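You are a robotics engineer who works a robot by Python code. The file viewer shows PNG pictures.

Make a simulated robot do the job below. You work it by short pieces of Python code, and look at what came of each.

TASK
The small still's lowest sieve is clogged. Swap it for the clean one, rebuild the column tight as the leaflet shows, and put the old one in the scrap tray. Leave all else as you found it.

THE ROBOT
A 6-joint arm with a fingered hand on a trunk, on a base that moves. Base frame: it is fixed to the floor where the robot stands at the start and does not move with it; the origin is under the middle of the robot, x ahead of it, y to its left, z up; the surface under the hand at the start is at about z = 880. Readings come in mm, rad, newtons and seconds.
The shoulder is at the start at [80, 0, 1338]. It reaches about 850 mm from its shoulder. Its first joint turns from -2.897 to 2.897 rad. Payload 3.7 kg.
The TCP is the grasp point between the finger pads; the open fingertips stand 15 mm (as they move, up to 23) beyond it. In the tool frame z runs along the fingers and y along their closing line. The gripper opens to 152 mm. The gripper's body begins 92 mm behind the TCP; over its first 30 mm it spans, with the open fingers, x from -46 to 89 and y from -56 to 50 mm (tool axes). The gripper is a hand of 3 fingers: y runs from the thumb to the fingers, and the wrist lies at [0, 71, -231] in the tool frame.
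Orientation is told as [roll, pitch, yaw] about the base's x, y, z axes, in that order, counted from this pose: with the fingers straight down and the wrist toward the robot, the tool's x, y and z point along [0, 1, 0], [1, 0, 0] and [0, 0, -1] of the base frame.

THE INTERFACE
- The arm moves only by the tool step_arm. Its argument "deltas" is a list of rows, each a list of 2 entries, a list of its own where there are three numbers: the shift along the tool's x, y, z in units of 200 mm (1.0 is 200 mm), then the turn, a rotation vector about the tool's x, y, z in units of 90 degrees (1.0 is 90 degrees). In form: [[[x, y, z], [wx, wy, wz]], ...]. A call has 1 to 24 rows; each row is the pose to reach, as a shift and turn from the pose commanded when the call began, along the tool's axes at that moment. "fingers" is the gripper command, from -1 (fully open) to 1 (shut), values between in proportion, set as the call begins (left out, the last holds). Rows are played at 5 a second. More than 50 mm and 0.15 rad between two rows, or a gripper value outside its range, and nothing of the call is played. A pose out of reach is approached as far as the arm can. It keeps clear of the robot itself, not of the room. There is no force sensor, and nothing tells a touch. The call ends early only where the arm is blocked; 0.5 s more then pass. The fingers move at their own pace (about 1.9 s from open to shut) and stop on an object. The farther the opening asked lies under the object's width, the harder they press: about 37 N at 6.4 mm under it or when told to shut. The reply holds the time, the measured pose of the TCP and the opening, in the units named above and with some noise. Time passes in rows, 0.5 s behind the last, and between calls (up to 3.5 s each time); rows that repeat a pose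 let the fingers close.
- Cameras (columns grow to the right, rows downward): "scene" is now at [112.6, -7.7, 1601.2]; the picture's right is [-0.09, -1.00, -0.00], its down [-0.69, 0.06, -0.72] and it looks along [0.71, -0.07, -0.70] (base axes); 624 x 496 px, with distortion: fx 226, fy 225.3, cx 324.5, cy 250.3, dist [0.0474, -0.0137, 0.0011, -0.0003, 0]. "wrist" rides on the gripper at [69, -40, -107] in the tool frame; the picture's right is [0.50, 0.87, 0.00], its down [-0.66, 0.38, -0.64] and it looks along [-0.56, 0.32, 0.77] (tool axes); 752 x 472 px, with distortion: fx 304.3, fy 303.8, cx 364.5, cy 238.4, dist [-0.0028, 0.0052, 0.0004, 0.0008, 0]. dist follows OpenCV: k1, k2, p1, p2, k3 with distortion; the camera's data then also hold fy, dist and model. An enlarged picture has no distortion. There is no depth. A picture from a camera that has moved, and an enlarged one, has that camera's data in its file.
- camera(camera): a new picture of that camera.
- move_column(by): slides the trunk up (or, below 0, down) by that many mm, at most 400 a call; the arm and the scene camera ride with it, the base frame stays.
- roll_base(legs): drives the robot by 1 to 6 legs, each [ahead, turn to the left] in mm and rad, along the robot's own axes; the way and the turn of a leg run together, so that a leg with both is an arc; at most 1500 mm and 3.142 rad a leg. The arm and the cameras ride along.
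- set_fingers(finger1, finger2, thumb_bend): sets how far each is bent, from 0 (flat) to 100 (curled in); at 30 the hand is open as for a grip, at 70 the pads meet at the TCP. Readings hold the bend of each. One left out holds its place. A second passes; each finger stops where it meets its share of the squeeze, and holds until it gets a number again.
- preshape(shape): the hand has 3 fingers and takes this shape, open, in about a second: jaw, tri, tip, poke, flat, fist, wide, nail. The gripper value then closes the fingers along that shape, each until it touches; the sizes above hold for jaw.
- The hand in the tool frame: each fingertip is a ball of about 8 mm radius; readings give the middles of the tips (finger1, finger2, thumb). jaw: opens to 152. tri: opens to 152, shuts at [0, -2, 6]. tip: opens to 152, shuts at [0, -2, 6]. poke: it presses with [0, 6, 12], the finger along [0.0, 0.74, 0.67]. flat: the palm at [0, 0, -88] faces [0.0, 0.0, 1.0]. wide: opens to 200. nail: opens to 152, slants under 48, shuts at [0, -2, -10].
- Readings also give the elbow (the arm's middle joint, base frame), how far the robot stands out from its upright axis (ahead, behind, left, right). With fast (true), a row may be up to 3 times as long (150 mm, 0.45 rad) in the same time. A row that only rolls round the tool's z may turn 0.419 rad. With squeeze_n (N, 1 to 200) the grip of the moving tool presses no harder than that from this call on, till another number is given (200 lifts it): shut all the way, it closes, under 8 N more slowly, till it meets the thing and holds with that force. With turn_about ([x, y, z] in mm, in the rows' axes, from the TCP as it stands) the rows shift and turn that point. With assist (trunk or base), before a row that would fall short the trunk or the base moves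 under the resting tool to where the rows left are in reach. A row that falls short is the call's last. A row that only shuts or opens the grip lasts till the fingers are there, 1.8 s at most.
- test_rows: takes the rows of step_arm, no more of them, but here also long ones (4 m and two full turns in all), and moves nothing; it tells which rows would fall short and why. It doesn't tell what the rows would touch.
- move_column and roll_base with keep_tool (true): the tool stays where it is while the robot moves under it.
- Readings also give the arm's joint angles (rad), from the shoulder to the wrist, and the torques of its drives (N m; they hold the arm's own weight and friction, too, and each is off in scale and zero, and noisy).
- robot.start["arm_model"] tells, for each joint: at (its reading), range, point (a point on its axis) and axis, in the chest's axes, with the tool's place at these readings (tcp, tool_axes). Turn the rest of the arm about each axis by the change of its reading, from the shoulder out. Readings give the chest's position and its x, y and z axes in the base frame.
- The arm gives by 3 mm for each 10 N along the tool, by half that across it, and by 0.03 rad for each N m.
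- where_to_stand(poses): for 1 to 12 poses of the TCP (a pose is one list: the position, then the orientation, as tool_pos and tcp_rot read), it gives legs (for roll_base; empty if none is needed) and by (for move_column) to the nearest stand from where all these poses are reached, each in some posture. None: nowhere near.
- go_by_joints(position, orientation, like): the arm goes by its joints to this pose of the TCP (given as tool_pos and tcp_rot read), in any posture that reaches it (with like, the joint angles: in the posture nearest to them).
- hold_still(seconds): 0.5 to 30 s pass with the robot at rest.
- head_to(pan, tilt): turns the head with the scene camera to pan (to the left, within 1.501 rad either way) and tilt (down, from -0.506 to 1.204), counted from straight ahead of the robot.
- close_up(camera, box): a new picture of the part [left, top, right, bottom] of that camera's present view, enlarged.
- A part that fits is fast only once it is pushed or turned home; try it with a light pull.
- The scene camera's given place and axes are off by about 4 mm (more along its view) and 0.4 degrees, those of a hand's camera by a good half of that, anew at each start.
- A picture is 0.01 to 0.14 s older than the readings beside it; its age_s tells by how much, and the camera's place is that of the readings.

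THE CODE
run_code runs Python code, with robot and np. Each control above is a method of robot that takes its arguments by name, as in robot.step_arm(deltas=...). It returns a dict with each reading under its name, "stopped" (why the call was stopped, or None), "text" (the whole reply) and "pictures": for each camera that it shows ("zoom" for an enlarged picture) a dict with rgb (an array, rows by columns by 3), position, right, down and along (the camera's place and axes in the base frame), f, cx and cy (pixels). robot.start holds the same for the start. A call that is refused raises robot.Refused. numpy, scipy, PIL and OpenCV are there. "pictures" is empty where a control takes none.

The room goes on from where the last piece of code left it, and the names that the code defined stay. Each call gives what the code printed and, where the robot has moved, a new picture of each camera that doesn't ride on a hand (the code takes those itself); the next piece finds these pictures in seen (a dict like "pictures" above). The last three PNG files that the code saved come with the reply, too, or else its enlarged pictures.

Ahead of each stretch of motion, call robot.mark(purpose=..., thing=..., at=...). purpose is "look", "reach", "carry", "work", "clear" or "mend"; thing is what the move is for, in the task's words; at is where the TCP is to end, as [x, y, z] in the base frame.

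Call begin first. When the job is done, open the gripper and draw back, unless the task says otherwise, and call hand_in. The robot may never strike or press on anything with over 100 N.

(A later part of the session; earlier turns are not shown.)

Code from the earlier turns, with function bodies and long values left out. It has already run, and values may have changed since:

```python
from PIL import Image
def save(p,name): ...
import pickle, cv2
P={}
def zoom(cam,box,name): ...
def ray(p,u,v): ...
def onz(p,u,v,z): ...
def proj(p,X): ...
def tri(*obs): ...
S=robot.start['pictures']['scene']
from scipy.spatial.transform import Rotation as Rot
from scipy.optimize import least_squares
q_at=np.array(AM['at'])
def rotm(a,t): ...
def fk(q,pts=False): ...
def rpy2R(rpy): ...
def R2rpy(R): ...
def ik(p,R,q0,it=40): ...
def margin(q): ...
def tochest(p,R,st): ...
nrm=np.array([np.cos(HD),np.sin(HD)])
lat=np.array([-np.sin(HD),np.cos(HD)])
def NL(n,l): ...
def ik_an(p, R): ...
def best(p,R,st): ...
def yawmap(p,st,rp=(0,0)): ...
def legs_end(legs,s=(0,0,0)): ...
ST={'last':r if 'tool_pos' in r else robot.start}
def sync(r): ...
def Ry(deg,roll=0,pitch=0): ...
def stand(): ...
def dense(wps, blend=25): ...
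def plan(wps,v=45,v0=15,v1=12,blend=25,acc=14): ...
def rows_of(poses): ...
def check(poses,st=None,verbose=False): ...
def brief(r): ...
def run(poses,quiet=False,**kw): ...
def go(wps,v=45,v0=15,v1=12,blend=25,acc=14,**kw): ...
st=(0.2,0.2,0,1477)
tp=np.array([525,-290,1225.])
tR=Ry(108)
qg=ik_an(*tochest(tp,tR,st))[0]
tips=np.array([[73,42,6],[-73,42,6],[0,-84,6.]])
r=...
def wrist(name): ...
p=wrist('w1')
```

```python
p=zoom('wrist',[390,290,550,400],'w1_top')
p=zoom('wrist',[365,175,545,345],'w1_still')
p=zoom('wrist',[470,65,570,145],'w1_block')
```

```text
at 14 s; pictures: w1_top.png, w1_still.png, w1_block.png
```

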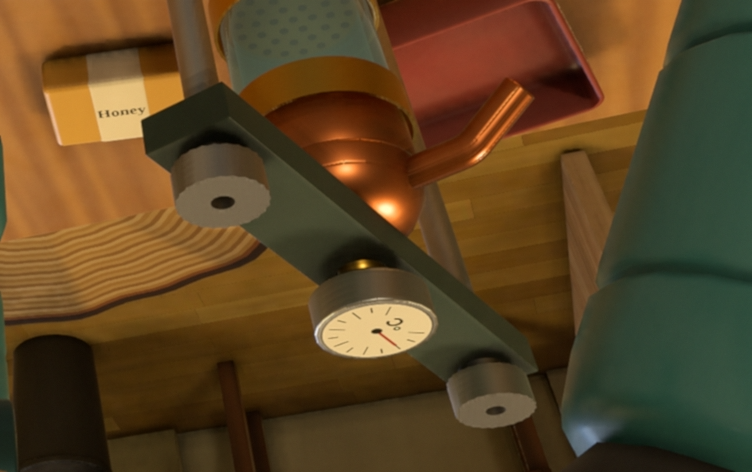

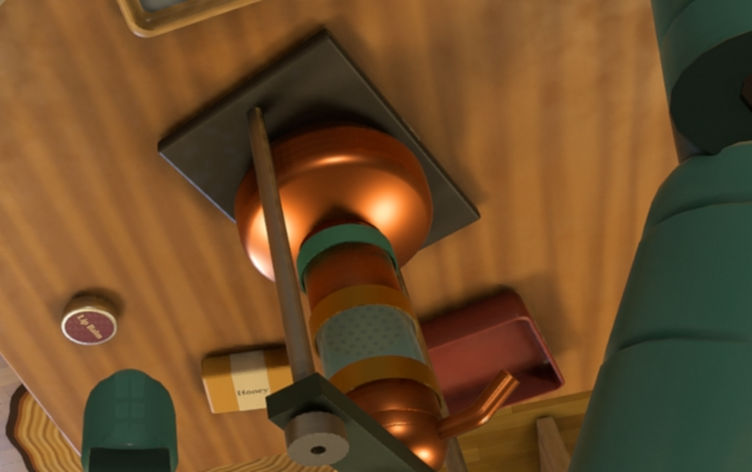

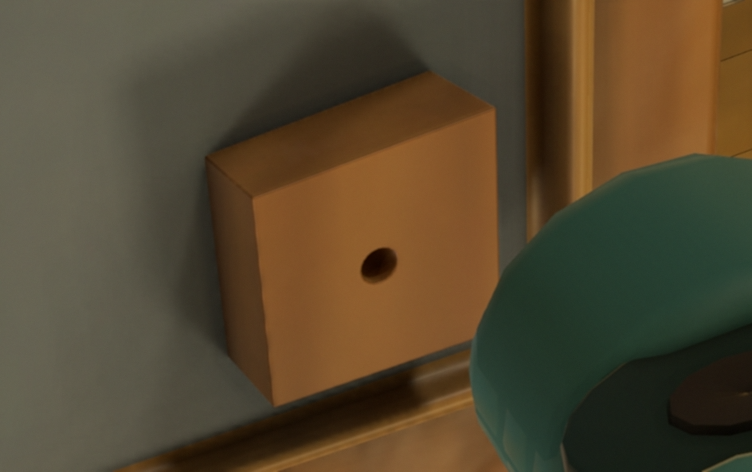

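```python
obs={
'nutL':[('s0_top',97,129),('s1_still',127.5,83),('w1_top',496,410.5)],
'nutR':[('s0_top',506,108),('s1_still',470.5,54.5),('w1_top',223,202.5)],
'dial':[('s0_top',301.5,109),('s1_still',299.5,63),('w1_top',376.5,331)],
'barFL':[('s0_top',68,180),('s1_still',104,127),('w1_top',536,369)],
'barFR':[('s0_top',545,153),('s1_still',501,93),('w1_top',224,114)],
'spout':[('s0_top',311,319),('s1_still',316,242),('w1_top',521,89)],
'plateFR':[('s0_bot',536,391),('s1_still',516,416),('w1_still',326,33)],
'plateBR':[('s0_bot',535,204),('s1_still',490,229),('w1_still',158,150)],
'plateFL':[('s0_bot',106,421),('s1_still',168,451),('w1_still',481,217)],
'hole':[('s0_block',247,211),('w1_block',378.5,265)],
'blkFR':[('s0_block',302,295),('w1_block',495,107)],
'blkBR':[('s0_block',352,164),('w1_block',253,198)],
'blkFRb':[('s0_block',307,360),('w1_block',429,71)],
}
for k,o in obs.items():
    X,res=tri(*[(P[n],u,v) for n,u,v in o])
    print(k,X,res, '' if len(o)<3 else (tri(*[(P[n],u,v) for n,u,v in o[1:]]),tri(*[(P[n],u,v) for n,u,v in o[::2]])))
print(proj(P['w1'],np.array(ST['last']['tool_pos'])+np.array(ST['last']['fingertips'])@rpy2R(ST['last']['tcp_rot']).T))
p=zoom('scene',[390,280,460,365],'s1_mat')
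p=zoom('scene',[225,250,270,295],'s1_scrap')
```

```text
nutL [ 830.855  251.446 1134.466] [0.7, 0.15, 0.77] ((array([ 830.908,  251.528, 1134.867]), [0.41, 0.41]), (array([ 830.847,  251.32 , 1134.546]), [0.73, 0.73]))
nutR [ 831.231   88.317 1133.988] [0.74, 0.55, 0.68] ((array([ 831.383,   88.795, 1134.034]), [0.46, 0.46]), (array([ 831.003,   87.793, 1134.414]), [0.6, 0.6]))
dial [ 831.044  169.702 1138.617] [0.74, 0.59, 0.81] ((array([ 831.167,  170.161, 1138.74 ]), [0.57, 0.57]), (array([ 830.938,  169.184, 1138.979]), [0.68, 0.68]))
barFL [ 817.419  264.553 1119.945] [0.87, 0.36, 0.94] ((array([ 817.508,  264.832, 1120.332]), [0.54, 0.54]), (array([ 817.366,  264.197, 1120.152]), [0.88, 0.88]))
barFR [ 818.758   74.419 1118.961] [1.25, 1.28, 0.57] ((array([ 819.08 ,   75.477, 1118.313]), [0.58, 0.58]), (array([ 818.269,   73.238, 1120.002]), [0.42, 0.42]))
spout [ 765.168  169.628 1083.51 ] [1.2, 0.44, 0.85] ((array([ 765.296,  170.088, 1083.985]), [0.25, 0.25]), (array([ 764.861,  169.099, 1083.8  ]), [0.98, 0.98]))
plateFR [764.826  70.711 892.678] [1.02, 1.13, 0.54] ((array([765.024,  71.517, 891.548]), [0.57, 0.57]), (array([764.071,  69.625, 894.002]), [0.01, 0.01]))
plateBR [896.06   71.995 892.706] [0.31, 0.2, 0.14] ((array([896.075,  72.116, 892.837]), [0.07, 0.07]), (array([895.811,  71.838, 892.903]), [0.2, 0.2]))
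plateFL [763.55  268.295 893.909] [0.98, 1.08, 0.51] ((array([763.66 , 269.117, 893.518]), [0.62, 0.62]), (array([762.781, 267.029, 894.808]), [0.15, 0.15]))
hole [614.93   27.308 919.604] [0.73, 0.73] 
blkFR [583.44   12.201 920.251] [0.75, 0.75] 
blkBR [629.46   -4.307 919.512] [0.89, 0.89] 
blkFRb [583.526  12.491 886.73 ] [0.73, 0.73] 
[[568.984 119.656]
 [366.61  324.02 ]
 [169.577 123.083]]
at 14 s; pictures: s1_mat.png, s1_scrap.png
```

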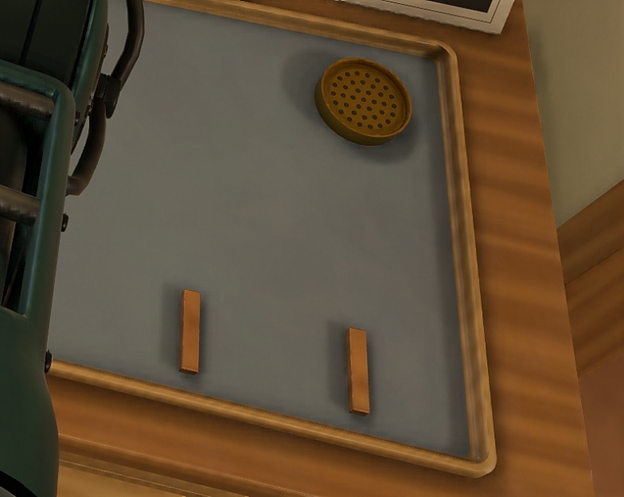

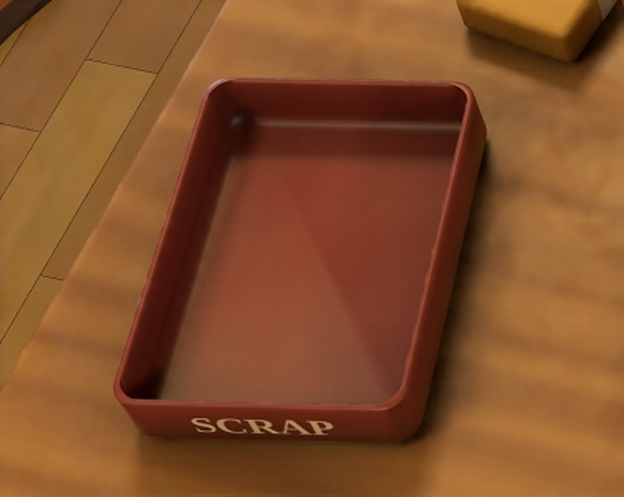

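```python
def gv(gap): return float(np.clip(1-2*gap/152,-1,1))
def tipsw(r=None):
    r=r or ST['last']; return np.array(r['tool_pos'])+np.array(r['fingertips'])@rpy2R(r['tcp_rot']).T
def circ(T):
    A=2*(T[1:,:2]-T[0,:2]);b=(T[1:,:2]**2).sum(1)-(T[0,:2]**2).sum();c=np.linalg.solve(A,b)
    return np.r_[c,T[:,2].mean()],float(np.linalg.norm(T[0,:2]-c))
wps=[([800,60,1205],Ry(120)),([831,170,1185],Ry(125))]
ps=plan(wps,blend=60);print(check(ps),robot.test_rows(deltas=rows_of(ps))['text'])
robot.mark(purpose='reach',thing='thermometer',at=[831,170,1146])
r=go(wps,blend=60,fingers=gv(58))
print(tipsw(),circ(tipsw()))
p=wrist('w2')
```

```text
0.102 every row is in reach
fingertips at the last pose, as now bent (base frame): [[747.0, 162.0, 1179.0], [867.0, 246.0, 1179.0], [879.0, 101.0, 1179.0]]
t 17.1 stopped None pos [831.9, 167.1, 1187.8] rot [  0.06   0.23 124.9 ] gap 56.8 bend [55.0, 55.0, 55.0] 
  tips [[31.8, 17.7, 6.7], [-31.8, 18.1, 7.1], [1.2, -37.4, 6.8]] 
  q [-0.148, 0.857, 0.0, 1.384, -0.642, -1.829, -2.327] tq [1.58, 17.83, 1.04, 4.61, -0.53, 0.31, 0.39] chest [209.2, 145.2, 1477.9]
[[ 795.702  163.394 1181.061]
 [ 847.633  200.113 1180.596]
 [ 852.327  135.716 1181.151]] (array([ 832.361,  166.63 , 1180.936]), 36.80116762529333)
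at 17 s; pictures: scene, w2.png
```

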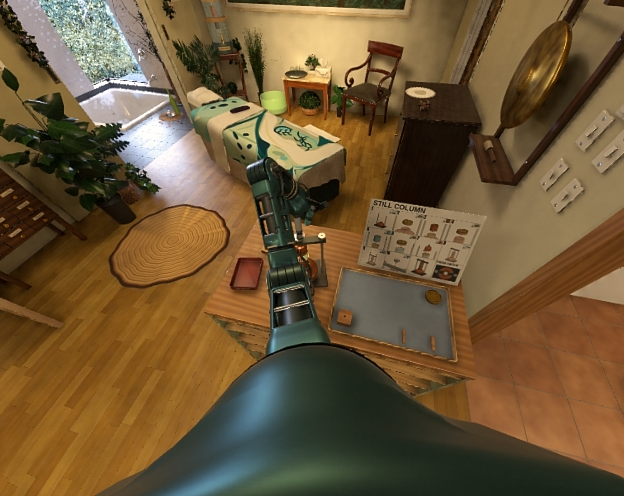

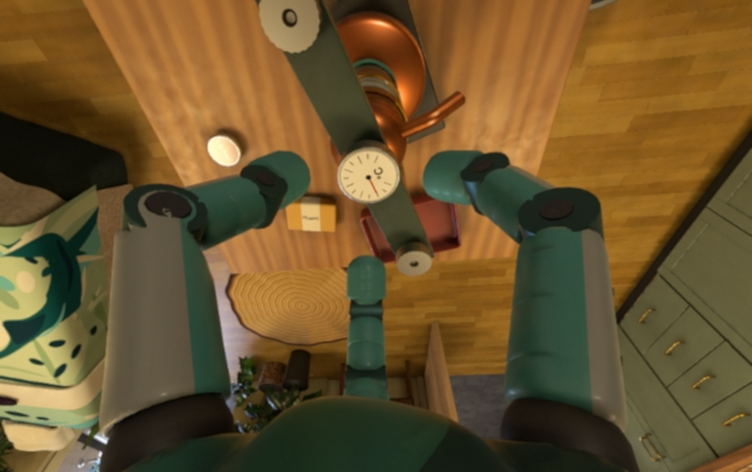

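```python
RD={}
def toolray(p,u,v,r):
    o,d=ray(p,u,v);R=rpy2R(r['tcp_rot']);return R.T@(o-np.array(r['tool_pos'])),R.T@d
r=ST['last'];RD['w2']=r
print('cam in tool',toolray(P['w2'],364.5,238.4,r))
for n,uv,xo in [('PIP',(163,203),11),('DIP',(264,180),9),('tip',(288,175),0),('PIP outer',(124,205),11),('prox base outer',(104,430),11),('prox base inner',(225,392),11)]:
    o,d=toolray(P['w2'],*uv,r);print(n,o+d*(xo-o[0])/d[0])
for n,uv,xo in [('PIP',(128,202),11),('DIP',(150,130),9)]:
    o,d=toolray(P['w1'],*uv,{'tool_pos':[736.7,-138.9,1225.9],'tcp_rot':[0.002,0.001,1.896]});print('open',n,o+d*(xo-o[0])/d[0])
print('tips proj',proj(P['w2'],tipsw()))
p=zoom('wrist',[265,120,485,290],'w2_z')
p=zoom('wrist',[230,0,380,90],'w2_nutR')
print(proj(P['w2_z'],[[831,169.8,1138.7],[830.9,251.4,1134.5]]),proj(P['w2_z'],tipsw()),proj(P['w2_nutR'],[831.2,88.3,1134]))
p=zoom('scene',[325,255,475,370],'s2_mat')
```

```text
cam in tool (array([  70.804,  -40.236, -106.969]), array([-0.557,  0.325,  0.764]))
PIP [ 11.    -61.81  -45.124]
DIP [  9.    -43.802 -14.794]
tip [  0.    -36.642   9.764]
PIP outer [ 11.    -67.482 -50.211]
prox base outer [ 11.    -47.65  -91.612]
prox base inner [ 11.    -33.763 -83.597]
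open PIP [ 11.    -68.69  -48.648]
open DIP [  9.    -80.152 -16.076]
tips proj [[436.897 177.846]
 [362.142 269.225]
 [285.985 175.409]]
[[352.308 149.584]
 [481.06  392.955]] [[547.483 160.617]
 [340.667 413.938]
 [129.67  153.714]] [[279.618  71.097]]
at 17 s; pictures: w2_z.png, w2_nutR.png, s2_mat.png
```

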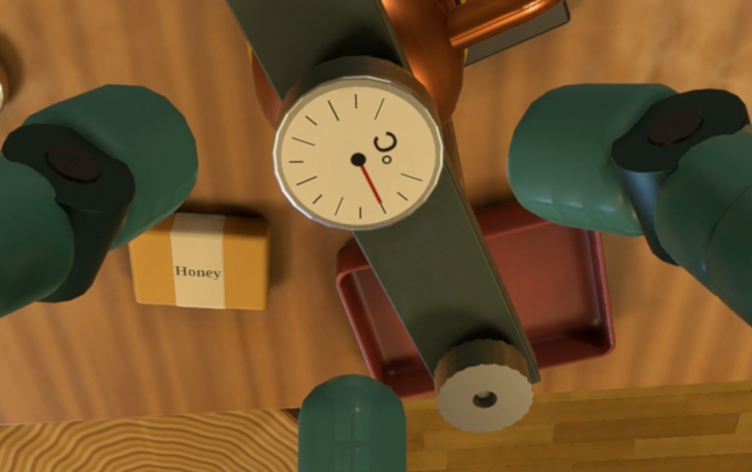

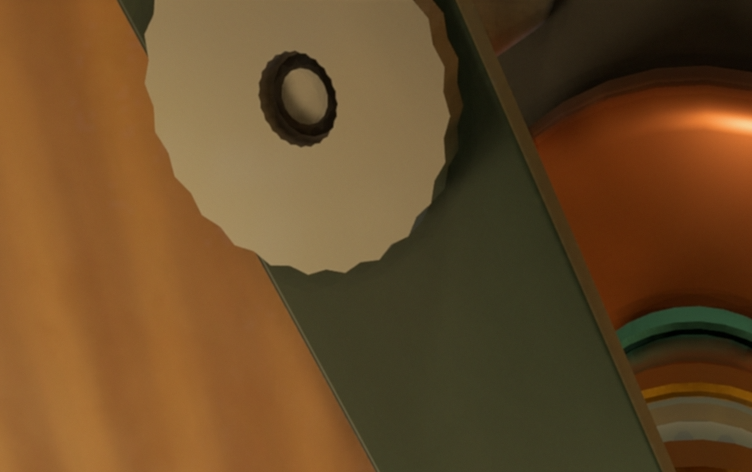

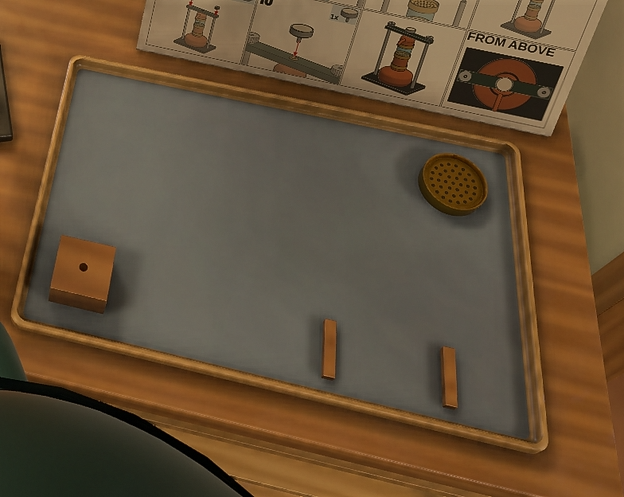

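```python
RD['w0']=robot.start
RD['w1']={'tool_pos':[736.7,-138.9,1225.9],'tcp_rot':[0.002,0.001,1.896],'joint angles':[0.483,0.853,0.0,1.573,-0.487,-1.85,-2.648],'chest position':[208.2,145.4,1479.9],'chest axes':[[1.0,0.009,0.0005],[-0.009,1.0,-0.0007],[-0.0005,0.0007,1.0]]}
def camR(p): 
    M=np.array([p['right'],p['down'],p['along']]).T;U,_,V=np.linalg.svd(M);return U@V
def fkw(r):
    p,R=fk(np.array(r['joint angles']));C=np.array(r['chest axes']).T
    return C@p+r['chest position'],C@R
for k in ('w0','w1','w2'):
    r=RD[k];R=rpy2R(r['tcp_rot']);pf,Rf=fkw(r)
    print(k,'cam in tool',R.T@(P[k]['position']-np.array(r['tool_pos'])),np.degrees(Rot.from_matrix(R.T@camR(P[k])).as_euler('zyx')),'| in fk',Rf.T@(P[k]['position']-pf),np.degrees(Rot.from_matrix(Rf.T@camR(P[k])).as_euler('zyx')),'| fk-tool',pf-r['tool_pos'])
for i in range(2):
    r=robot.camera(camera='wrist');print(r.get('tool_pos'),r['pictures']['wrist']['position'],r['pictures']['wrist']['along'])
print(P['w2']['position'],P['w2']['along']);print(r['text'])
for k,o in {'dial':('w2_z',358,159.5),'nutL':('w2_z',484.5,399.5),'nutR':('w2_nutR',298,98.5)}.items():
    print(k,tri(*[(P[n],u,v) for n,u,v in obs[k]+[o]]),tri(*[(P[n],u,v) for n,u,v in [obs[k][2],o]]),onz(P[o[0]],o[1],o[2],1138.7 if k=='dial' else 1134.3))
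```

```text
w0 cam in tool [  69.953  -38.97  -107.67 ] [ 52.91  -33.865 -22.78 ] | in fk [  69.604  -39.499 -107.985] [ 52.864 -34.028 -22.884] | fk-tool [ 0.416  0.678 -0.568]
w1 cam in tool [  69.451  -41.767 -105.52 ] [ 53.002 -33.853 -22.757] | in fk [  68.624  -41.424 -105.089] [ 53.025 -33.87  -22.805] | fk-tool [-0.679 -0.679  0.379]
w2 cam in tool [  70.804  -40.236 -106.969] [ 52.814 -33.871 -23.058] | in fk [  70.323  -40.416 -109.304] [ 52.888 -33.937 -22.845] | fk-tool [-0.846  0.14  -2.26 ]
None [ 796.7   94.  1295. ] [ 0.272  0.583 -0.766]
None [ 796.7   94.  1295. ] [ 0.272  0.583 -0.766]
[ 796.7   94.  1295. ] [ 0.272  0.583 -0.766]
taken
dial (array([ 830.889,  170.303, 1138.928]), [1.4, 0.52, 0.74, 1.77]) (array([ 831.704,  172.442, 1138.064]), [0.73, 0.73]) [ 830.876  172.377 1138.7  ]
nutL (array([ 830.616,  251.697, 1134.99 ]), [1.16, 0.35, 0.64, 1.38]) (array([ 831.435,  254.068, 1134.241]), [0.58, 0.58]) [ 830.913  254.331 1134.3  ]
nutR (array([ 831.319,   89.009, 1133.72 ]), [1.33, 0.32, 0.7, 1.58]) (array([ 831.678,   90.284, 1133.351]), [0.73, 0.73]) [ 830.775   90.548 1134.3  ]
at 17 s; pictures: none, as the robot has not moved
```

```python
CAM_G=np.array([70.0,-40.3,-106.7])   # camera place in the tool frame, as the pictures give it
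LOG=[]
def fuse(r,p=None):
    R=rpy2R(r['tcp_rot']);pf,Rf=fkw(r);ps=[np.array(r['tool_pos']),pf];
    Rm=Rot.from_matrix(np.array([R,Rf])).mean().as_matrix()
    if p is not None: ps.append(p['position']-Rm@CAM_G)
    return np.mean(ps,0),Rm,np.array(ps)
def look(name,show=True):
    r=ST['last'];p=robot.camera(camera='wrist')['pictures']['wrist'];P[name]=p;RD[name]=r
    if show: save(p,name+'.png')
    e,Rm,ps=fuse(r,p);p['tp']=e;p['tR']=Rm;p['cmd']=(ST['p'].copy(),ST['R'].copy());LOG.append(name)
    T=e+np.array(r['fingertips'])@Rm.T
    print(name,'fused',e,'cmd',ST['p'],'dev',e-ST['p'],'spread',ps.std(0),'rot dev',np.degrees(Rot.from_matrix(Rm@ST['R'].T).as_rotvec()),'\n   tip circle',circ(T),'in tool',circ(np.array(r['fingertips'])))
    return p
def wz(name,box,base):
    p=zoom('wrist',box,name)
    for k in ('tp','tR','cmd'): p[k]=P[base][k]
    RD[name]=RD[base];return p
def grip(f,n=None,rows=1):
    kw={} if n is None else {'squeeze_n':n}
    r=robot.step_arm(deltas=[[[0,0,0],[0,0,0]]]*rows,fingers=f,**kw);ST['last']=r;brief(r);return r
e,Rm,ps=fuse(RD['w2'],P['w2']);print(e,ps)
for k in ('w0','w1','w2'): P[k]['tp'],P[k]['tR'],_=fuse(RD[k],P[k])
for k in ('w2_z','w2_nutR'): P[k]['tp'],P[k]['tR']=P['w2']['tp'],P['w2']['tR']
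ST['p']=e; ST['R']=Rot.from_rotvec(np.radians([0.1,0.2,-0.1])).as_matrix()@Ry(125)
r=go([([831.5,171.5,1165],Ry(125)),([831.5,171.5,1140.5],Ry(125))],v=25,v1=8)
look('w3')
r=grip(1,12)
look('w4'); wz('w4_z',[265,130,485,310],'w4')
```

```text
[ 831.329  167.057 1187.149] [[ 831.9    167.1   1187.8  ]
 [ 831.054  167.24  1185.54 ]
 [ 831.032  166.83  1188.107]]
t 18.3 stopped None pos [829.9, 174.2, 1137.9] rot [  0.06   0.23 124.9 ] gap 56.8 bend [55.0, 55.0, 55.0] 
  tips [[31.8, 17.7, 6.7], [-32.4, 18.8, 6.8], [1.2, -37.4, 6.8]] 
  q [-0.161, 0.787, 0.0, 1.332, -0.632, -1.737, -2.243] tq [1.08, 16.9, 1.3, 4.17, -0.41, 0.31, 0.41] chest [209.4, 145.4, 1477.9]
w3 fused [ 830.516  174.198 1138.344] cmd [ 831.5  171.5 1140.5] dev [-0.984  2.698 -2.156] spread [0.487 0.185 0.766] rot dev [-0.158 -0.038 -0.075] 
   tip circle (array([ 831.224,  174.252, 1131.579]), 37.10139744268981) in tool (array([-0.619, -0.343,  6.767]), 37.10146345389207)
t 19.9 stopped None pos [829.9, 174.1, 1137.5] rot [  0.06   0.23 124.85] gap 32.0 bend [63.0, 63.0, 60.0] 
  tips [[19.5, 11.0, 6.0], [-18.4, 10.4, 4.9], [0.1, -26.9, 6.5]] 
  q [-0.161, 0.787, 0.0, 1.332, -0.632, -1.737, -2.243] tq [1.42, 18.63, 0.74, 5.15, -0.57, 0.53, 0.34] chest [209.6, 145.4, 1477.9]
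w4 fused [ 830.582  174.105 1138.025] cmd [ 831.5  171.5 1140.5] dev [-0.918  2.605 -2.475] spread [0.509 0.084 0.638] rot dev [-0.155 -0.035 -0.104] 
   tip circle (array([ 831.858,  170.918, 1132.23 ]), 23.581931946957315) in tool (array([ 0.772, -3.329,  5.8  ]), 23.580725032950014)
at 20 s; pictures: scene, w3.png, w4.png, w4_z.png
```

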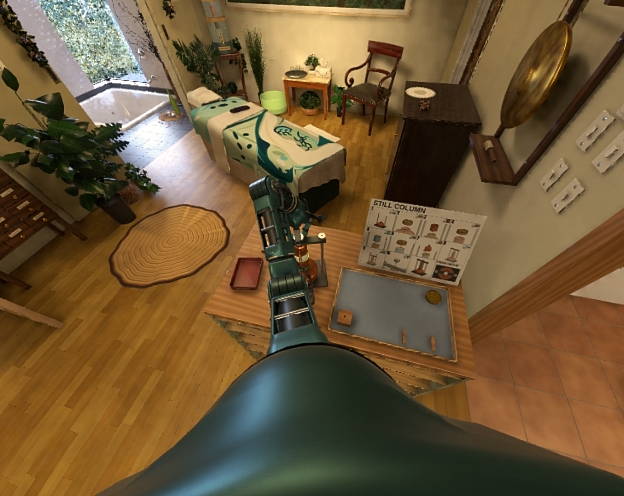

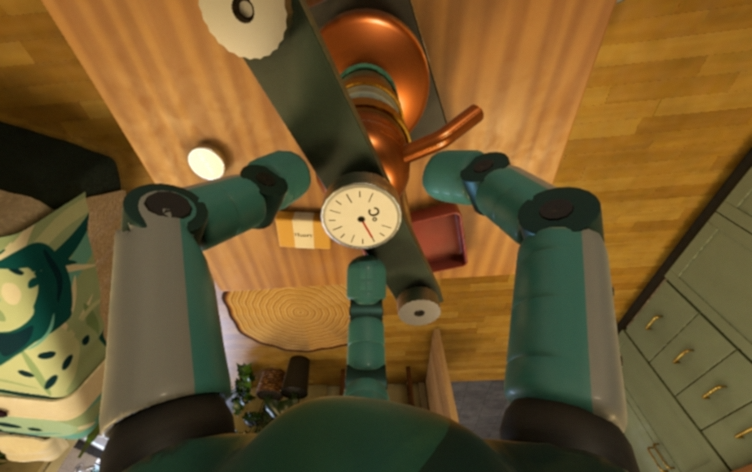

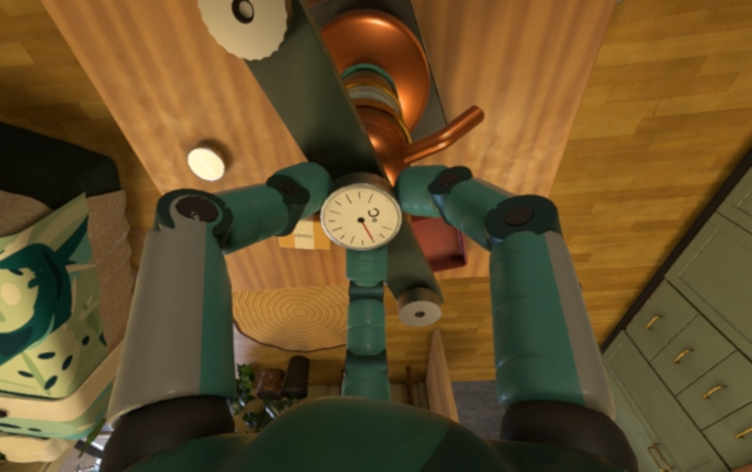

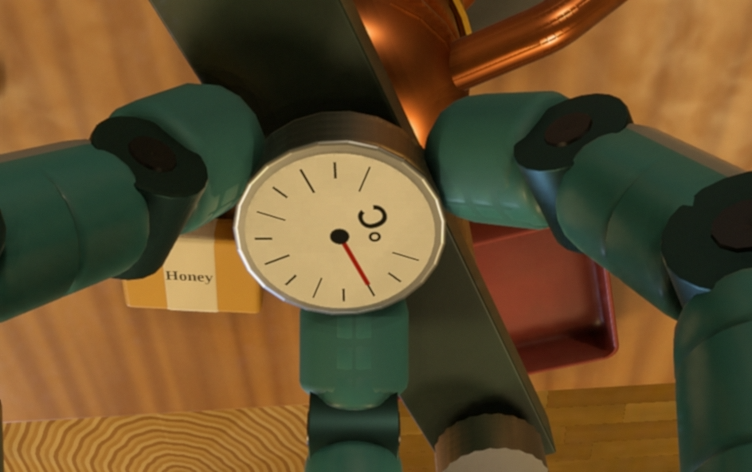

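```python
ST['p']=np.array([831.0,174.3,1138.2])
robot.mark(purpose='carry',thing='thermometer',at=[615,27,945])
r=go([([831.0,174.3,1192],Ry(125))],v=20,v0=6,v1=10,acc=6)
look('w5'); wz('w5_z',[265,90,485,290],'w5')
p=zoom('scene',[350,240,410,285],'s_leaf10')
```

```text
t 21.4 stopped None pos [831.0, 174.8, 1191.6] rot [  0.     0.23 124.85] gap 32.5 bend [63.0, 63.0, 60.0] 
  tips [[19.0, 10.9, 6.0], [-18.4, 10.4, 4.9], [0.1, -26.9, 6.5]] 
  q [-0.164, 0.869, 0.0, 1.379, -0.651, -1.841, -2.321] tq [1.28, 17.73, 1.0, 3.76, -0.31, 0.47, 0.29] chest [210.4, 144.7, 1478.7]
w5 fused [ 831.768  175.16  1191.736] cmd [ 831.   174.3 1192. ] dev [ 0.768  0.86  -0.264] spread [0.667 0.522 0.21 ] rot dev [-0.17  -0.082 -0.079] 
   tip circle (array([ 833.363,  172.018, 1185.942]), 23.435166052429484) in tool (array([ 0.489, -3.469,  5.8  ]), 23.4338440653028)
at 21 s; pictures: scene, w5.png, w5_z.png, s_leaf10.png
```

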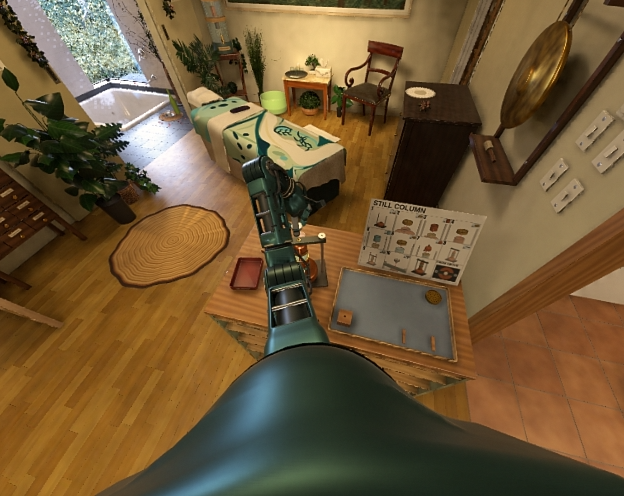

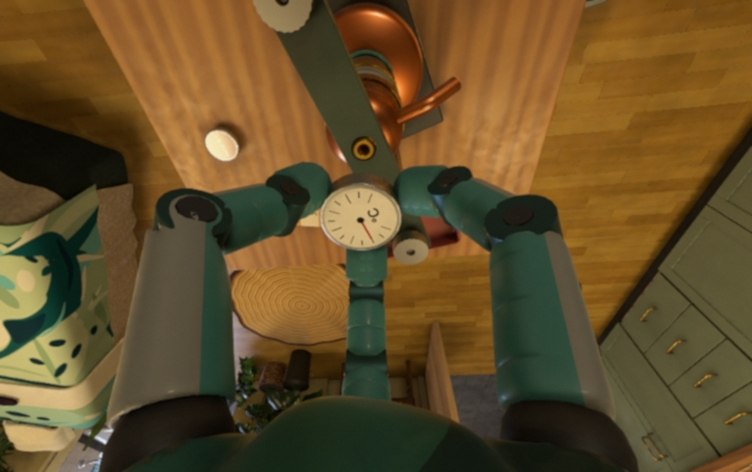

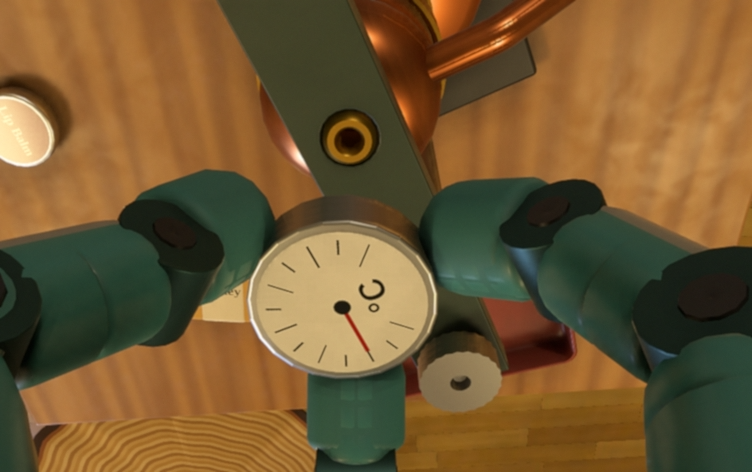

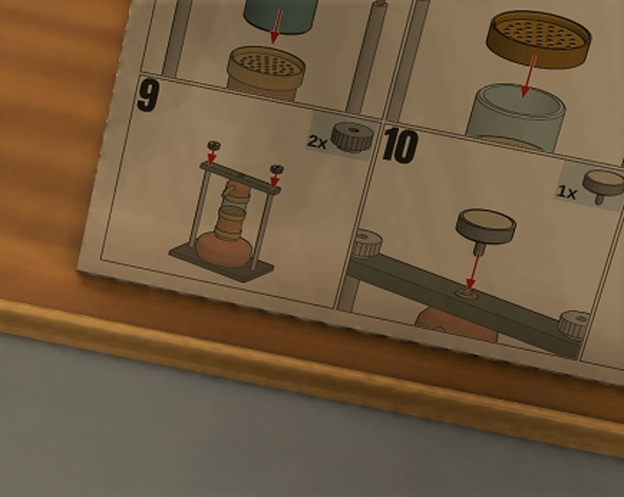

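```python
wz('w5_a',[325,115,405,180],'w5')
wz('w5_b',[370,215,450,280],'w5')
wz('w5_c',[240,0,330,60],'w5')
print([(k,P[k]['f']) for k in ('w5_a','w5_b','w5_c','w5_z','w4_z','w2_z')])
```

```text
[('w5_a', 2201.4), ('w5_b', 2204.1), ('w5_c', 2386.1), ('w5_z', 715.7), ('w4_z', 795.0), ('w2_z', 842.1)]
at 21 s; pictures: w5_a.png, w5_b.png, w5_c.png
```

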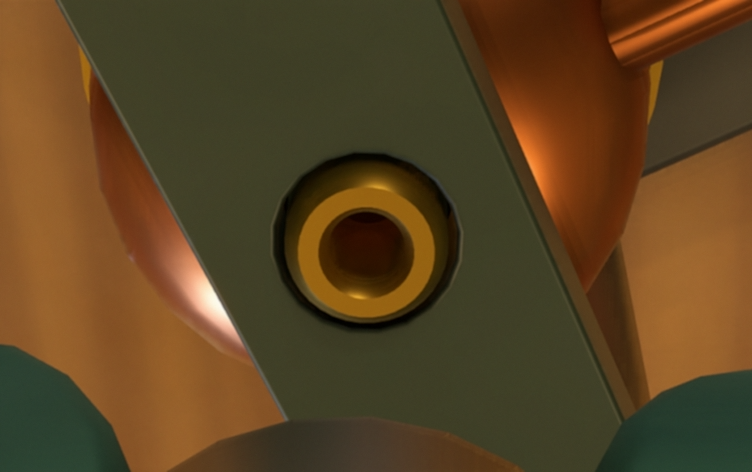

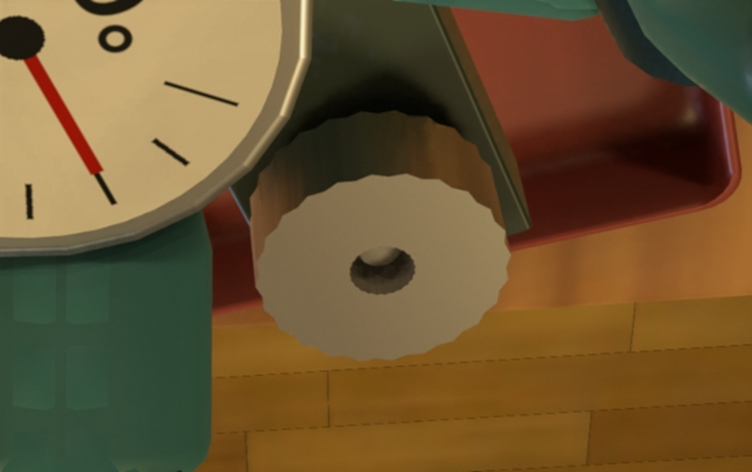

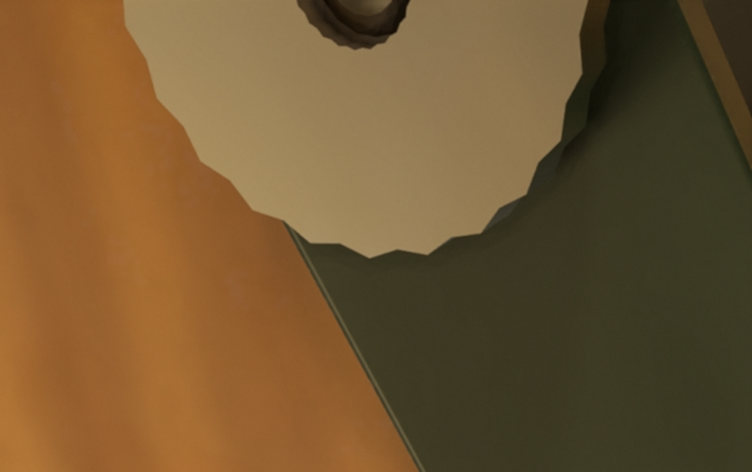

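```python
for k in ('w1_top','w1_still','w1_block'): P[k]['tp'],P[k]['tR']=P['w1']['tp'],P['w1']['tR']
P['w0_sieve']['tp'],P['w0_sieve']['tR']=P['w0']['tp'],P['w0']['tR']
obs['dial']+=[('w2_z',358,159.5),('w4_z',340,236.5)]
obs['nutL']+=[('w2_z',484.5,399.5),('w4',419.3,314.3),('w5_b',382.5,270)]
obs['nutR']+=[('w2_nutR',298,98.5),('w4',243.5,10.5)]
obs['barFL']+=[('w2_z',540,381),('w5_b',528,229),('w4_z',553,451)]
CAMR_G=Rot.from_matrix(np.array([P[k]['tR'].T@camR(P[k]) for k in ('w0','w1','w2','w3','w4','w5')])).mean().as_matrix()
def nxy(p,u,v):
    if p.get('dist') is not None:
        K=np.array([[p['f'],0,p['cx']],[0,p.get('fy',p['f']),p['cy']],[0,0,1]])
        return cv2.undistortPoints(np.array([[[u,v]]],float),K,np.array(p['dist']))[0,0]
    return np.array([(u-p['cx'])/p['f'],(v-p['cy'])/p['f']])
def rv(x): return Rot.from_rotvec(x).as_matrix()
def BA(obs,intool=[],extra=None,verbose=True):
    names=list(obs);views=sorted({n.split('_')[0] for o in obs.values() for n,_,_ in o})
    X0=np.array([tri(*[(P[n],u,v) for n,u,v in obs[k]])[0] for k in names])
    O=[(i,n,views.index(n.split('_')[0]),nxy(P[n],u,v),camR(P[n])) for i,k in enumerate(names) for n,u,v in obs[k]]
    nv=len(views)
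    def un(x): return x[:6],x[6:12],x[12:12+6*nv].reshape(-1,6),x[12+6*nv:].reshape(-1,3)
    def f(x):
        mw,ms,dv,X=un(x);res=[]
        Rw=CAMR_G@rv(mw[3:]/1000);Rs=rv(ms[3:]/1000);Rd=Rot.from_rotvec(dv[:,3:]/1000).as_matrix()
        for i,n,j,xy,Rc in O:
            p=P[n]
            if n[0]=='w':
                Rt=Rd[j]@p['tR'];o=p['tp']+dv[j,:3]+Rt@(CAM_G+mw[:3]);R=Rt@Rw
            else:
                o=p['position']+dv[j,:3]+Rc@ms[:3];R=Rd[j]@Rc@Rs
            c=R.T@(X[i]-o);res+=list((c[:2]/c[2]-xy)/(max(1.3/p['f'],0.0008) if p['f']>400 else 0.7/p['f']))
        res+=list(mw/[2,2,2.5,4,4,4])+list(ms/[4,4,6,7,7,7])
        for j,vn in enumerate(views): res+=list(dv[j]/([.6,.6,.6,1.3,1.3,1.3] if vn[0]=='w' else [1,1,1,1.5,1.5,1.5]))
        for k,vn,xy,s in intool:
            j=views.index(vn);Rt=Rd[j]@P[vn]['tR'];c=Rt.T@(X[names.index(k)]-P[vn]['tp']-dv[j,:3]);res+=list((c[:2]-xy)/s)
        if extra: res+=list(extra(dict(zip(names,X))))
        return np.array(res)
    s=least_squares(f,np.r_[np.zeros(12+6*nv),X0.ravel()],loss='soft_l1',f_scale=2)
    mw,ms,dv,X=un(s.x)
    global CAM_P,CAM_R,SC_M,DV,LM
    CAM_P=CAM_G+mw[:3];CAM_R=CAMR_G@rv(mw[3:]/1000);SC_M=ms;DV=dict(zip(views,dv));LM=dict(zip(names,X))
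    if verbose:
        print('cost',s.cost,'n',len(O),'wrist',CAM_P,mw[3:],'scene',ms)
        for v in views: print(' ',v,DV[v])
        for k in names: print(' ',k,LM[k])
        rr=s.fun[:2*len(O)].reshape(-1,2)
        print('  outliers',[(names[o[0]],o[1],rr[i].round(1)) for i,o in enumerate(O) if np.abs(rr[i]).max()>2.5])
INT=[('dial','w4',[0.65,-3.4],0.4)]
BA(obs,INT)
def cal(name):
    p=dict(P[name]);d=DV.get(name.split('_')[0],np.zeros(6));Rd=rv(d[3:]/1000)
    if name[0]=='w':
        Rt=Rd@p['tR'];p['position']=p['tp']+d[:3]+Rt@CAM_P;R=Rt@CAM_R
    else:
        Rc=camR(p);p['position']=p['position']+d[:3]+Rc@SC_M[:3];R=Rd@Rc@rv(SC_M[3:]/1000)
    p['right'],p['down'],p['along']=R.T;return p
for z in (1119,1120,1121,1122,1123,1124): print(z,onz(cal('w5_a'),366,253,z),onz(cal('w5_a'),367.5,242,z))
```

```text
cost 9.52453178743449 n 45 wrist [  70.929  -41.776 -105.743] [ 3.251 -4.188 -1.875] scene [-1.597 -1.421 -5.008 -3.578  2.582 -1.684]
  s0 [-0.014  0.158 -0.031  0.347  0.477 -0.366]
  s1 [ 0.018 -0.06   0.183 -0.422 -0.298  0.398]
  w1 [ 0.114 -0.062 -0.459 -0.443 -0.084 -0.526]
  w2 [ 0.002  0.449 -0.123  0.101 -0.014  0.232]
  w4 [-0.197 -0.564  0.381 -0.066  0.017  0.179]
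  w5 [ 0.077  0.117  0.134 -0.013 -0.055  0.028]
  nutL [ 831.794  252.584 1131.207]
  nutR [ 831.687   88.508 1131.571]
  dial [ 831.803  170.44  1135.945]
  barFL [ 818.271  266.38  1116.744]
  barFR [ 819.24    74.346 1116.466]
  spout [ 765.369  170.229 1080.442]
  plateFR [764.943  70.01  887.755]
  plateBR [897.298  71.283 887.528]
  plateFL [763.987 269.552 888.07 ]
  hole [614.22   26.9   914.762]
  blkFR [582.477  11.656 915.523]
  blkBR [628.901  -4.898 914.833]
  blkFRb [582.555  11.882 881.491]
  outliers []
1119 [ 831.999  170.573 1119.   ] [ 831.468  169.743 1119.   ]
1120 [ 831.806  170.182 1120.   ] [ 831.278  169.357 1120.   ]
1121 [ 831.613  169.792 1121.   ] [ 831.088  168.971 1121.   ]
1122 [ 831.42   169.401 1122.   ] [ 830.897  168.585 1122.   ]
1123 [ 831.226  169.01  1123.   ] [ 830.707  168.199 1123.   ]
1124 [ 831.033  168.62  1124.   ] [ 830.517  167.813 1124.   ]
at 21 s; pictures: none, as the robot has not moved
```

```python
from PIL import ImageDraw
def toolcam(name,pos,R):
    p=dict(P[name]);p['position']=np.array(pos,float);p['right'],p['down'],p['along']=R.T;return p
def sphere(p,c,r):
    d=c-p['position'];D=np.linalg.norm(d);d/=D;a=np.cross(d,[0.3,0.5,0.1]);a/=np.linalg.norm(a);b=np.cross(d,a)
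    t=np.linspace(0,2*np.pi,50);return proj(p,c-d*r*r/D+r*np.sqrt(1-r*r/D/D)*(np.outer(np.cos(t),a)+np.outer(np.sin(t),b)))
tiles=[]
for nm in ('w1','w2'):
    tp_=np.array(RD['w0' if nm=='w1' else nm]['fingertips']);row=[]
    for k in range(3):
        c0=proj(toolcam(nm,CAM_P,CAM_R),tp_[k])[0];x0,y0=int(c0[0])-50,int(c0[1])-50
        im=Image.fromarray(P[nm]['rgb']).crop((x0,y0,x0+100,y0+100)).resize((400,400),Image.BICUBIC);dr=ImageDraw.Draw(im)
        for pos,R,col in ((CAM_P,CAM_R,'red'),([69,-40,-107],CAM_R,'yellow')):
            uv=(sphere(toolcam(nm,pos,R),tp_[k].copy(),8)-[x0,y0]+0.5)*4;dr.line([tuple(x) for x in uv],fill=col)
        row.append(np.array(im))
    tiles.append(np.hstack(row))
Image.fromarray(np.vstack(tiles)).save('a.png')
```

```text
at 21 s; pictures: a.png
```

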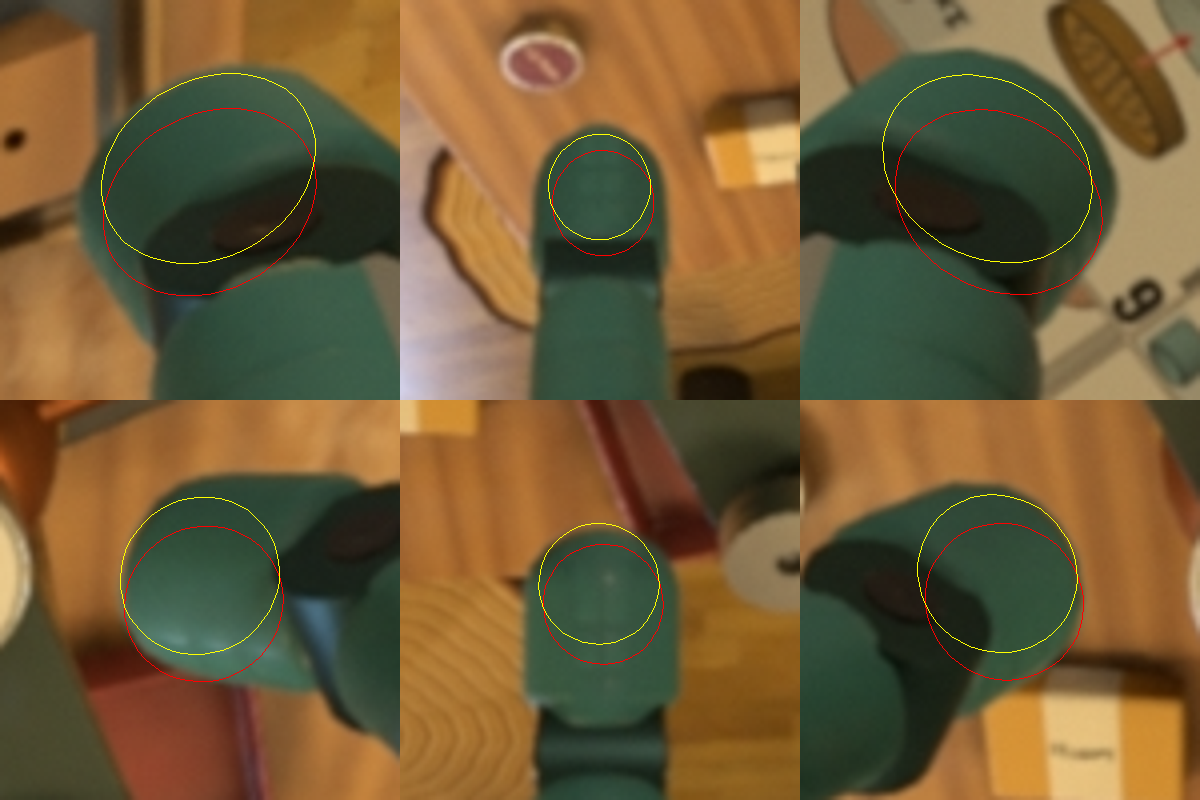

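```python
import inspect
src_prior=dict(c=np.array([69.7,-40.7,-106.6]),s=np.array([.7,.7,.7]))
def BA(obs,intool=[],extra=None,verbose=True):
    names=list(obs);views=sorted({n.split('_')[0] for o in obs.values() for n,_,_ in o})
    X0=np.array([tri(*[(P[n],u,v) for n,u,v in obs[k]])[0] for k in names])
    O=[(i,n,views.index(n.split('_')[0]),nxy(P[n],u,v),camR(P[n])) for i,k in enumerate(names) for n,u,v in obs[k]]
    nv=len(views)
    def un(x): return x[:6],x[6:12],x[12:12+6*nv].reshape(-1,6),x[12+6*nv:].reshape(-1,3)
    def f(x):
        mw,ms,dv,X=un(x);res=[]
        Rw=CAMR_G@rv(mw[3:]/1000);Rs=rv(ms[3:]/1000);Rd=Rot.from_rotvec(dv[:,3:]/1000).as_matrix()
        for i,n,j,xy,Rc in O:
            p=P[n]
            if n[0]=='w':
                Rt=Rd[j]@p['tR'];o=p['tp']+dv[j,:3]+Rt@(CAM_G+mw[:3]);R=Rt@Rw
            else:
                o=p['position']+dv[j,:3]+Rc@ms[:3];R=Rd[j]@Rc@Rs
            c=R.T@(X[i]-o);res+=list((c[:2]/c[2]-xy)/(max(1.3/p['f'],0.0008) if p['f']>400 else 0.7/p['f']))
        res+=list((CAM_G+mw[:3]-src_prior['c'])/src_prior['s'])+list(mw[3:]/4)+list(ms/[4,4,6,7,7,7])
        for j,vn in enumerate(views): res+=list(dv[j]/([.6,.6,.6,1.3,1.3,1.3] if vn[0]=='w' else [1,1,1,1.5,1.5,1.5]))
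        for k,vn,xy,s in intool:
            j=views.index(vn);Rt=Rd[j]@P[vn]['tR'];c=Rt.T@(X[names.index(k)]-P[vn]['tp']-dv[j,:3]);res+=list((c[:2]-xy)/s)
        if extra: res+=list(extra(dict(zip(names,X))))
        return np.array(res)
    s=least_squares(f,np.r_[np.zeros(12+6*nv),X0.ravel()],loss='soft_l1',f_scale=2)
    mw,ms,dv,X=un(s.x)
    global CAM_P,CAM_R,SC_M,DV,LM
    CAM_P=CAM_G+mw[:3];CAM_R=CAMR_G@rv(mw[3:]/1000);SC_M=ms;DV=dict(zip(views,dv));LM=dict(zip(names,X))
    if verbose:
        print('cost',s.cost,'n',len(O),'wrist',CAM_P,mw[3:],'scene',ms)
        for v in views: print(' ',v,DV[v])
        for k in names: print(' ',k,LM[k])
        rr=s.fun[:2*len(O)].reshape(-1,2)
        print('  outliers',[(names[o[0]],o[1],rr[i].round(1)) for i,o in enumerate(O) if np.abs(rr[i]).max()>2.5])
BA(obs,INT)
def oncyl(p,u,v,c,r):
    o,d=ray(p,u,v);a=d[:2]@d[:2];w=o[:2]-np.array(c[:2]);b=w@d[:2];cc=w@w-r*r
    return o+d*(-b-np.sqrt(max(b*b-a*cc,0)))/a
def ring(c,r,n=72):
    t=np.linspace(0,2*np.pi,n+1);return np.array(c,float)+r*np.stack([np.cos(t),np.sin(t),0*t],1)
def overlay(name,circles,out,s=2,lines=[],p=None):
    p=p or cal(name);im=Image.fromarray(p['rgb']);im=im.resize((im.width*s,im.height*s),Image.BICUBIC);dr=ImageDraw.Draw(im)
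    for c,r in circles:
        uv=(proj(p,ring(c,r))+0.5)*s
        for x in uv: dr.ellipse([x[0]-1,x[1]-1,x[0]+1,x[1]+1],fill='cyan')
    for l in lines: dr.line([tuple(x) for x in (proj(p,np.array(l,float))+0.5)*s],fill='magenta')
    im.save(out)
C=LM['dial'];p=cal('w1_top')
print('dial',oncyl(p,375,299,C,17.5),oncyl(p,372,267,C,17.5))
print('nutR',oncyl(p,222,176,LM['nutR'],13),oncyl(p,220,143,LM['nutR'],13))
print('nutL',oncyl(cal('w5_b'),382,175,LM['nutL'],13),oncyl(cal('w5_b'),382,112,LM['nutL'],13),onz(cal('w5_b'),510,263,LM['nutL'][2]),onz(cal('w5_b'),255,270,LM['nutL'][2]))
print('bar bottom',oncyl(p,222,83,LM['barFR'],0.01))
p=cal('s0_mid')
for n,uv,r in [('top sieve top',(312,260),29),('top sieve bot',(316,287),29),('mid top',(335,357),29),('mid bot',(339,384),29),('low top',(360,452),29),('low bot',(363,478),29)]: print(n,oncyl(p,*uv,C,r))
overlay('s0_mid',[((C[0],C[1],z),29) for z in (1075,1063,1031,1019,987,975)],'a.png')
```

```text
cost 10.899482846744236 n 45 wrist [  70.413  -41.428 -106.512] [ 3.669 -3.963 -2.001] scene [-1.976 -2.097 -4.866 -3.441  2.537 -1.831]
  s0 [ 0.029  0.183  0.005  0.375  0.382 -0.346]
  s1 [ 0.004 -0.065  0.174 -0.454 -0.21   0.39 ]
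  w1 [ 0.109  0.058 -0.335 -0.249 -0.19  -0.524]
  w2 [ 0.003  0.398 -0.184  0.116 -0.015  0.281]
  w4 [-0.198 -0.609  0.371 -0.026  0.024  0.191]
  w5 [ 0.072  0.065  0.086 -0.047 -0.054  0.032]
  nutL [ 831.864  252.763 1132.188]
  nutR [ 831.833   89.003 1132.48 ]
  dial [ 831.833  170.628 1137.086]
  barFL [ 818.363  266.545 1117.729]
  barFR [ 819.363   74.72  1117.477]
  spout [ 765.507  170.491 1081.501]
  plateFR [765.083  70.351 889.043]
  plateBR [897.297  71.639 888.821]
  plateFL [764.079 269.671 889.376]
  hole [614.489  27.251 916.013]
  blkFR [582.778  12.017 916.774]
  blkBR [629.166  -4.514 916.081]
  blkFRb [582.851  12.235 882.79 ]
  outliers []
dial [ 823.557  155.208 1136.168] [ 822.136  156.06  1126.26 ]
nutR [ 825.143   77.856 1132.722] [ 824.157   78.511 1122.547]
nutL [ 827.598  240.482 1132.391] [ 826.582  240.884 1122.491] [ 819.757  257.129 1132.188] [ 843.615  247.18  1132.188]
bar bottom [ 818.314   75.232 1107.388]
top sieve top [ 803.167  166.24  1067.949]
top sieve bot [ 803.046  167.12  1055.393]
mid top [ 803.143  166.398 1021.025]
mid bot [ 803.023  167.314 1007.486]
low top [803.263 165.649 971.237]
low bot [803.077 166.873 957.256]
at 21 s; pictures: a.png
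```

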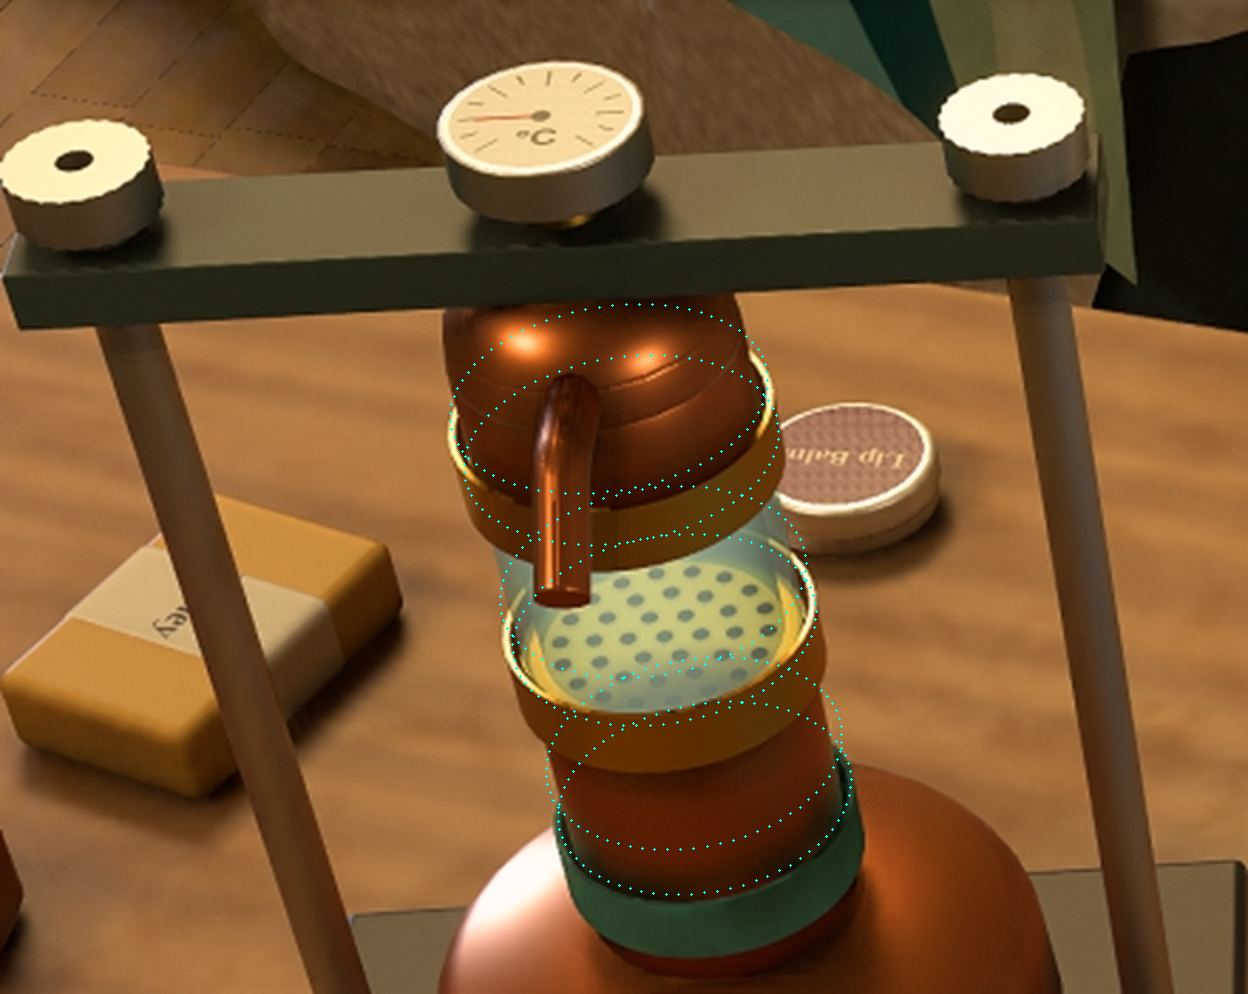

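```python
C=np.array([831.8,170.7])
TH_OFF=np.array([0.65,-3.4,0])
def tcp_for(xy,z,R,off): 
    o=R@np.array([off[0],off[1],0]);return np.array([xy[0]-o[0],xy[1]-o[1],z])
H=LM['hole'];R=Ry(125);t=tcp_for(H,982,R,TH_OFF)
wps=[([720,105,1185],Ry(128)),([t[0]+10,t[1]+6,1060],R),(t,R)]
ps=plan(wps,blend=60,v1=8);print(check(ps),check([(tcp_for(H,934,R,TH_OFF),R)]),robot.test_rows(deltas=rows_of(ps))['text'])
if check(ps)>0.02:
    r=go(wps,blend=60,v1=8)
    look('w6');wz('w6_z',[285,90,445,230],'w6')
```

```text
0.006 0.628 every row is in reach
fingertips at the last pose, as now bent (base frame): [[593.0, 28.0, 976.0], [623.0, 49.0, 976.0], [630.0, 7.0, 976.0]]
at 21 s; pictures: scene
```

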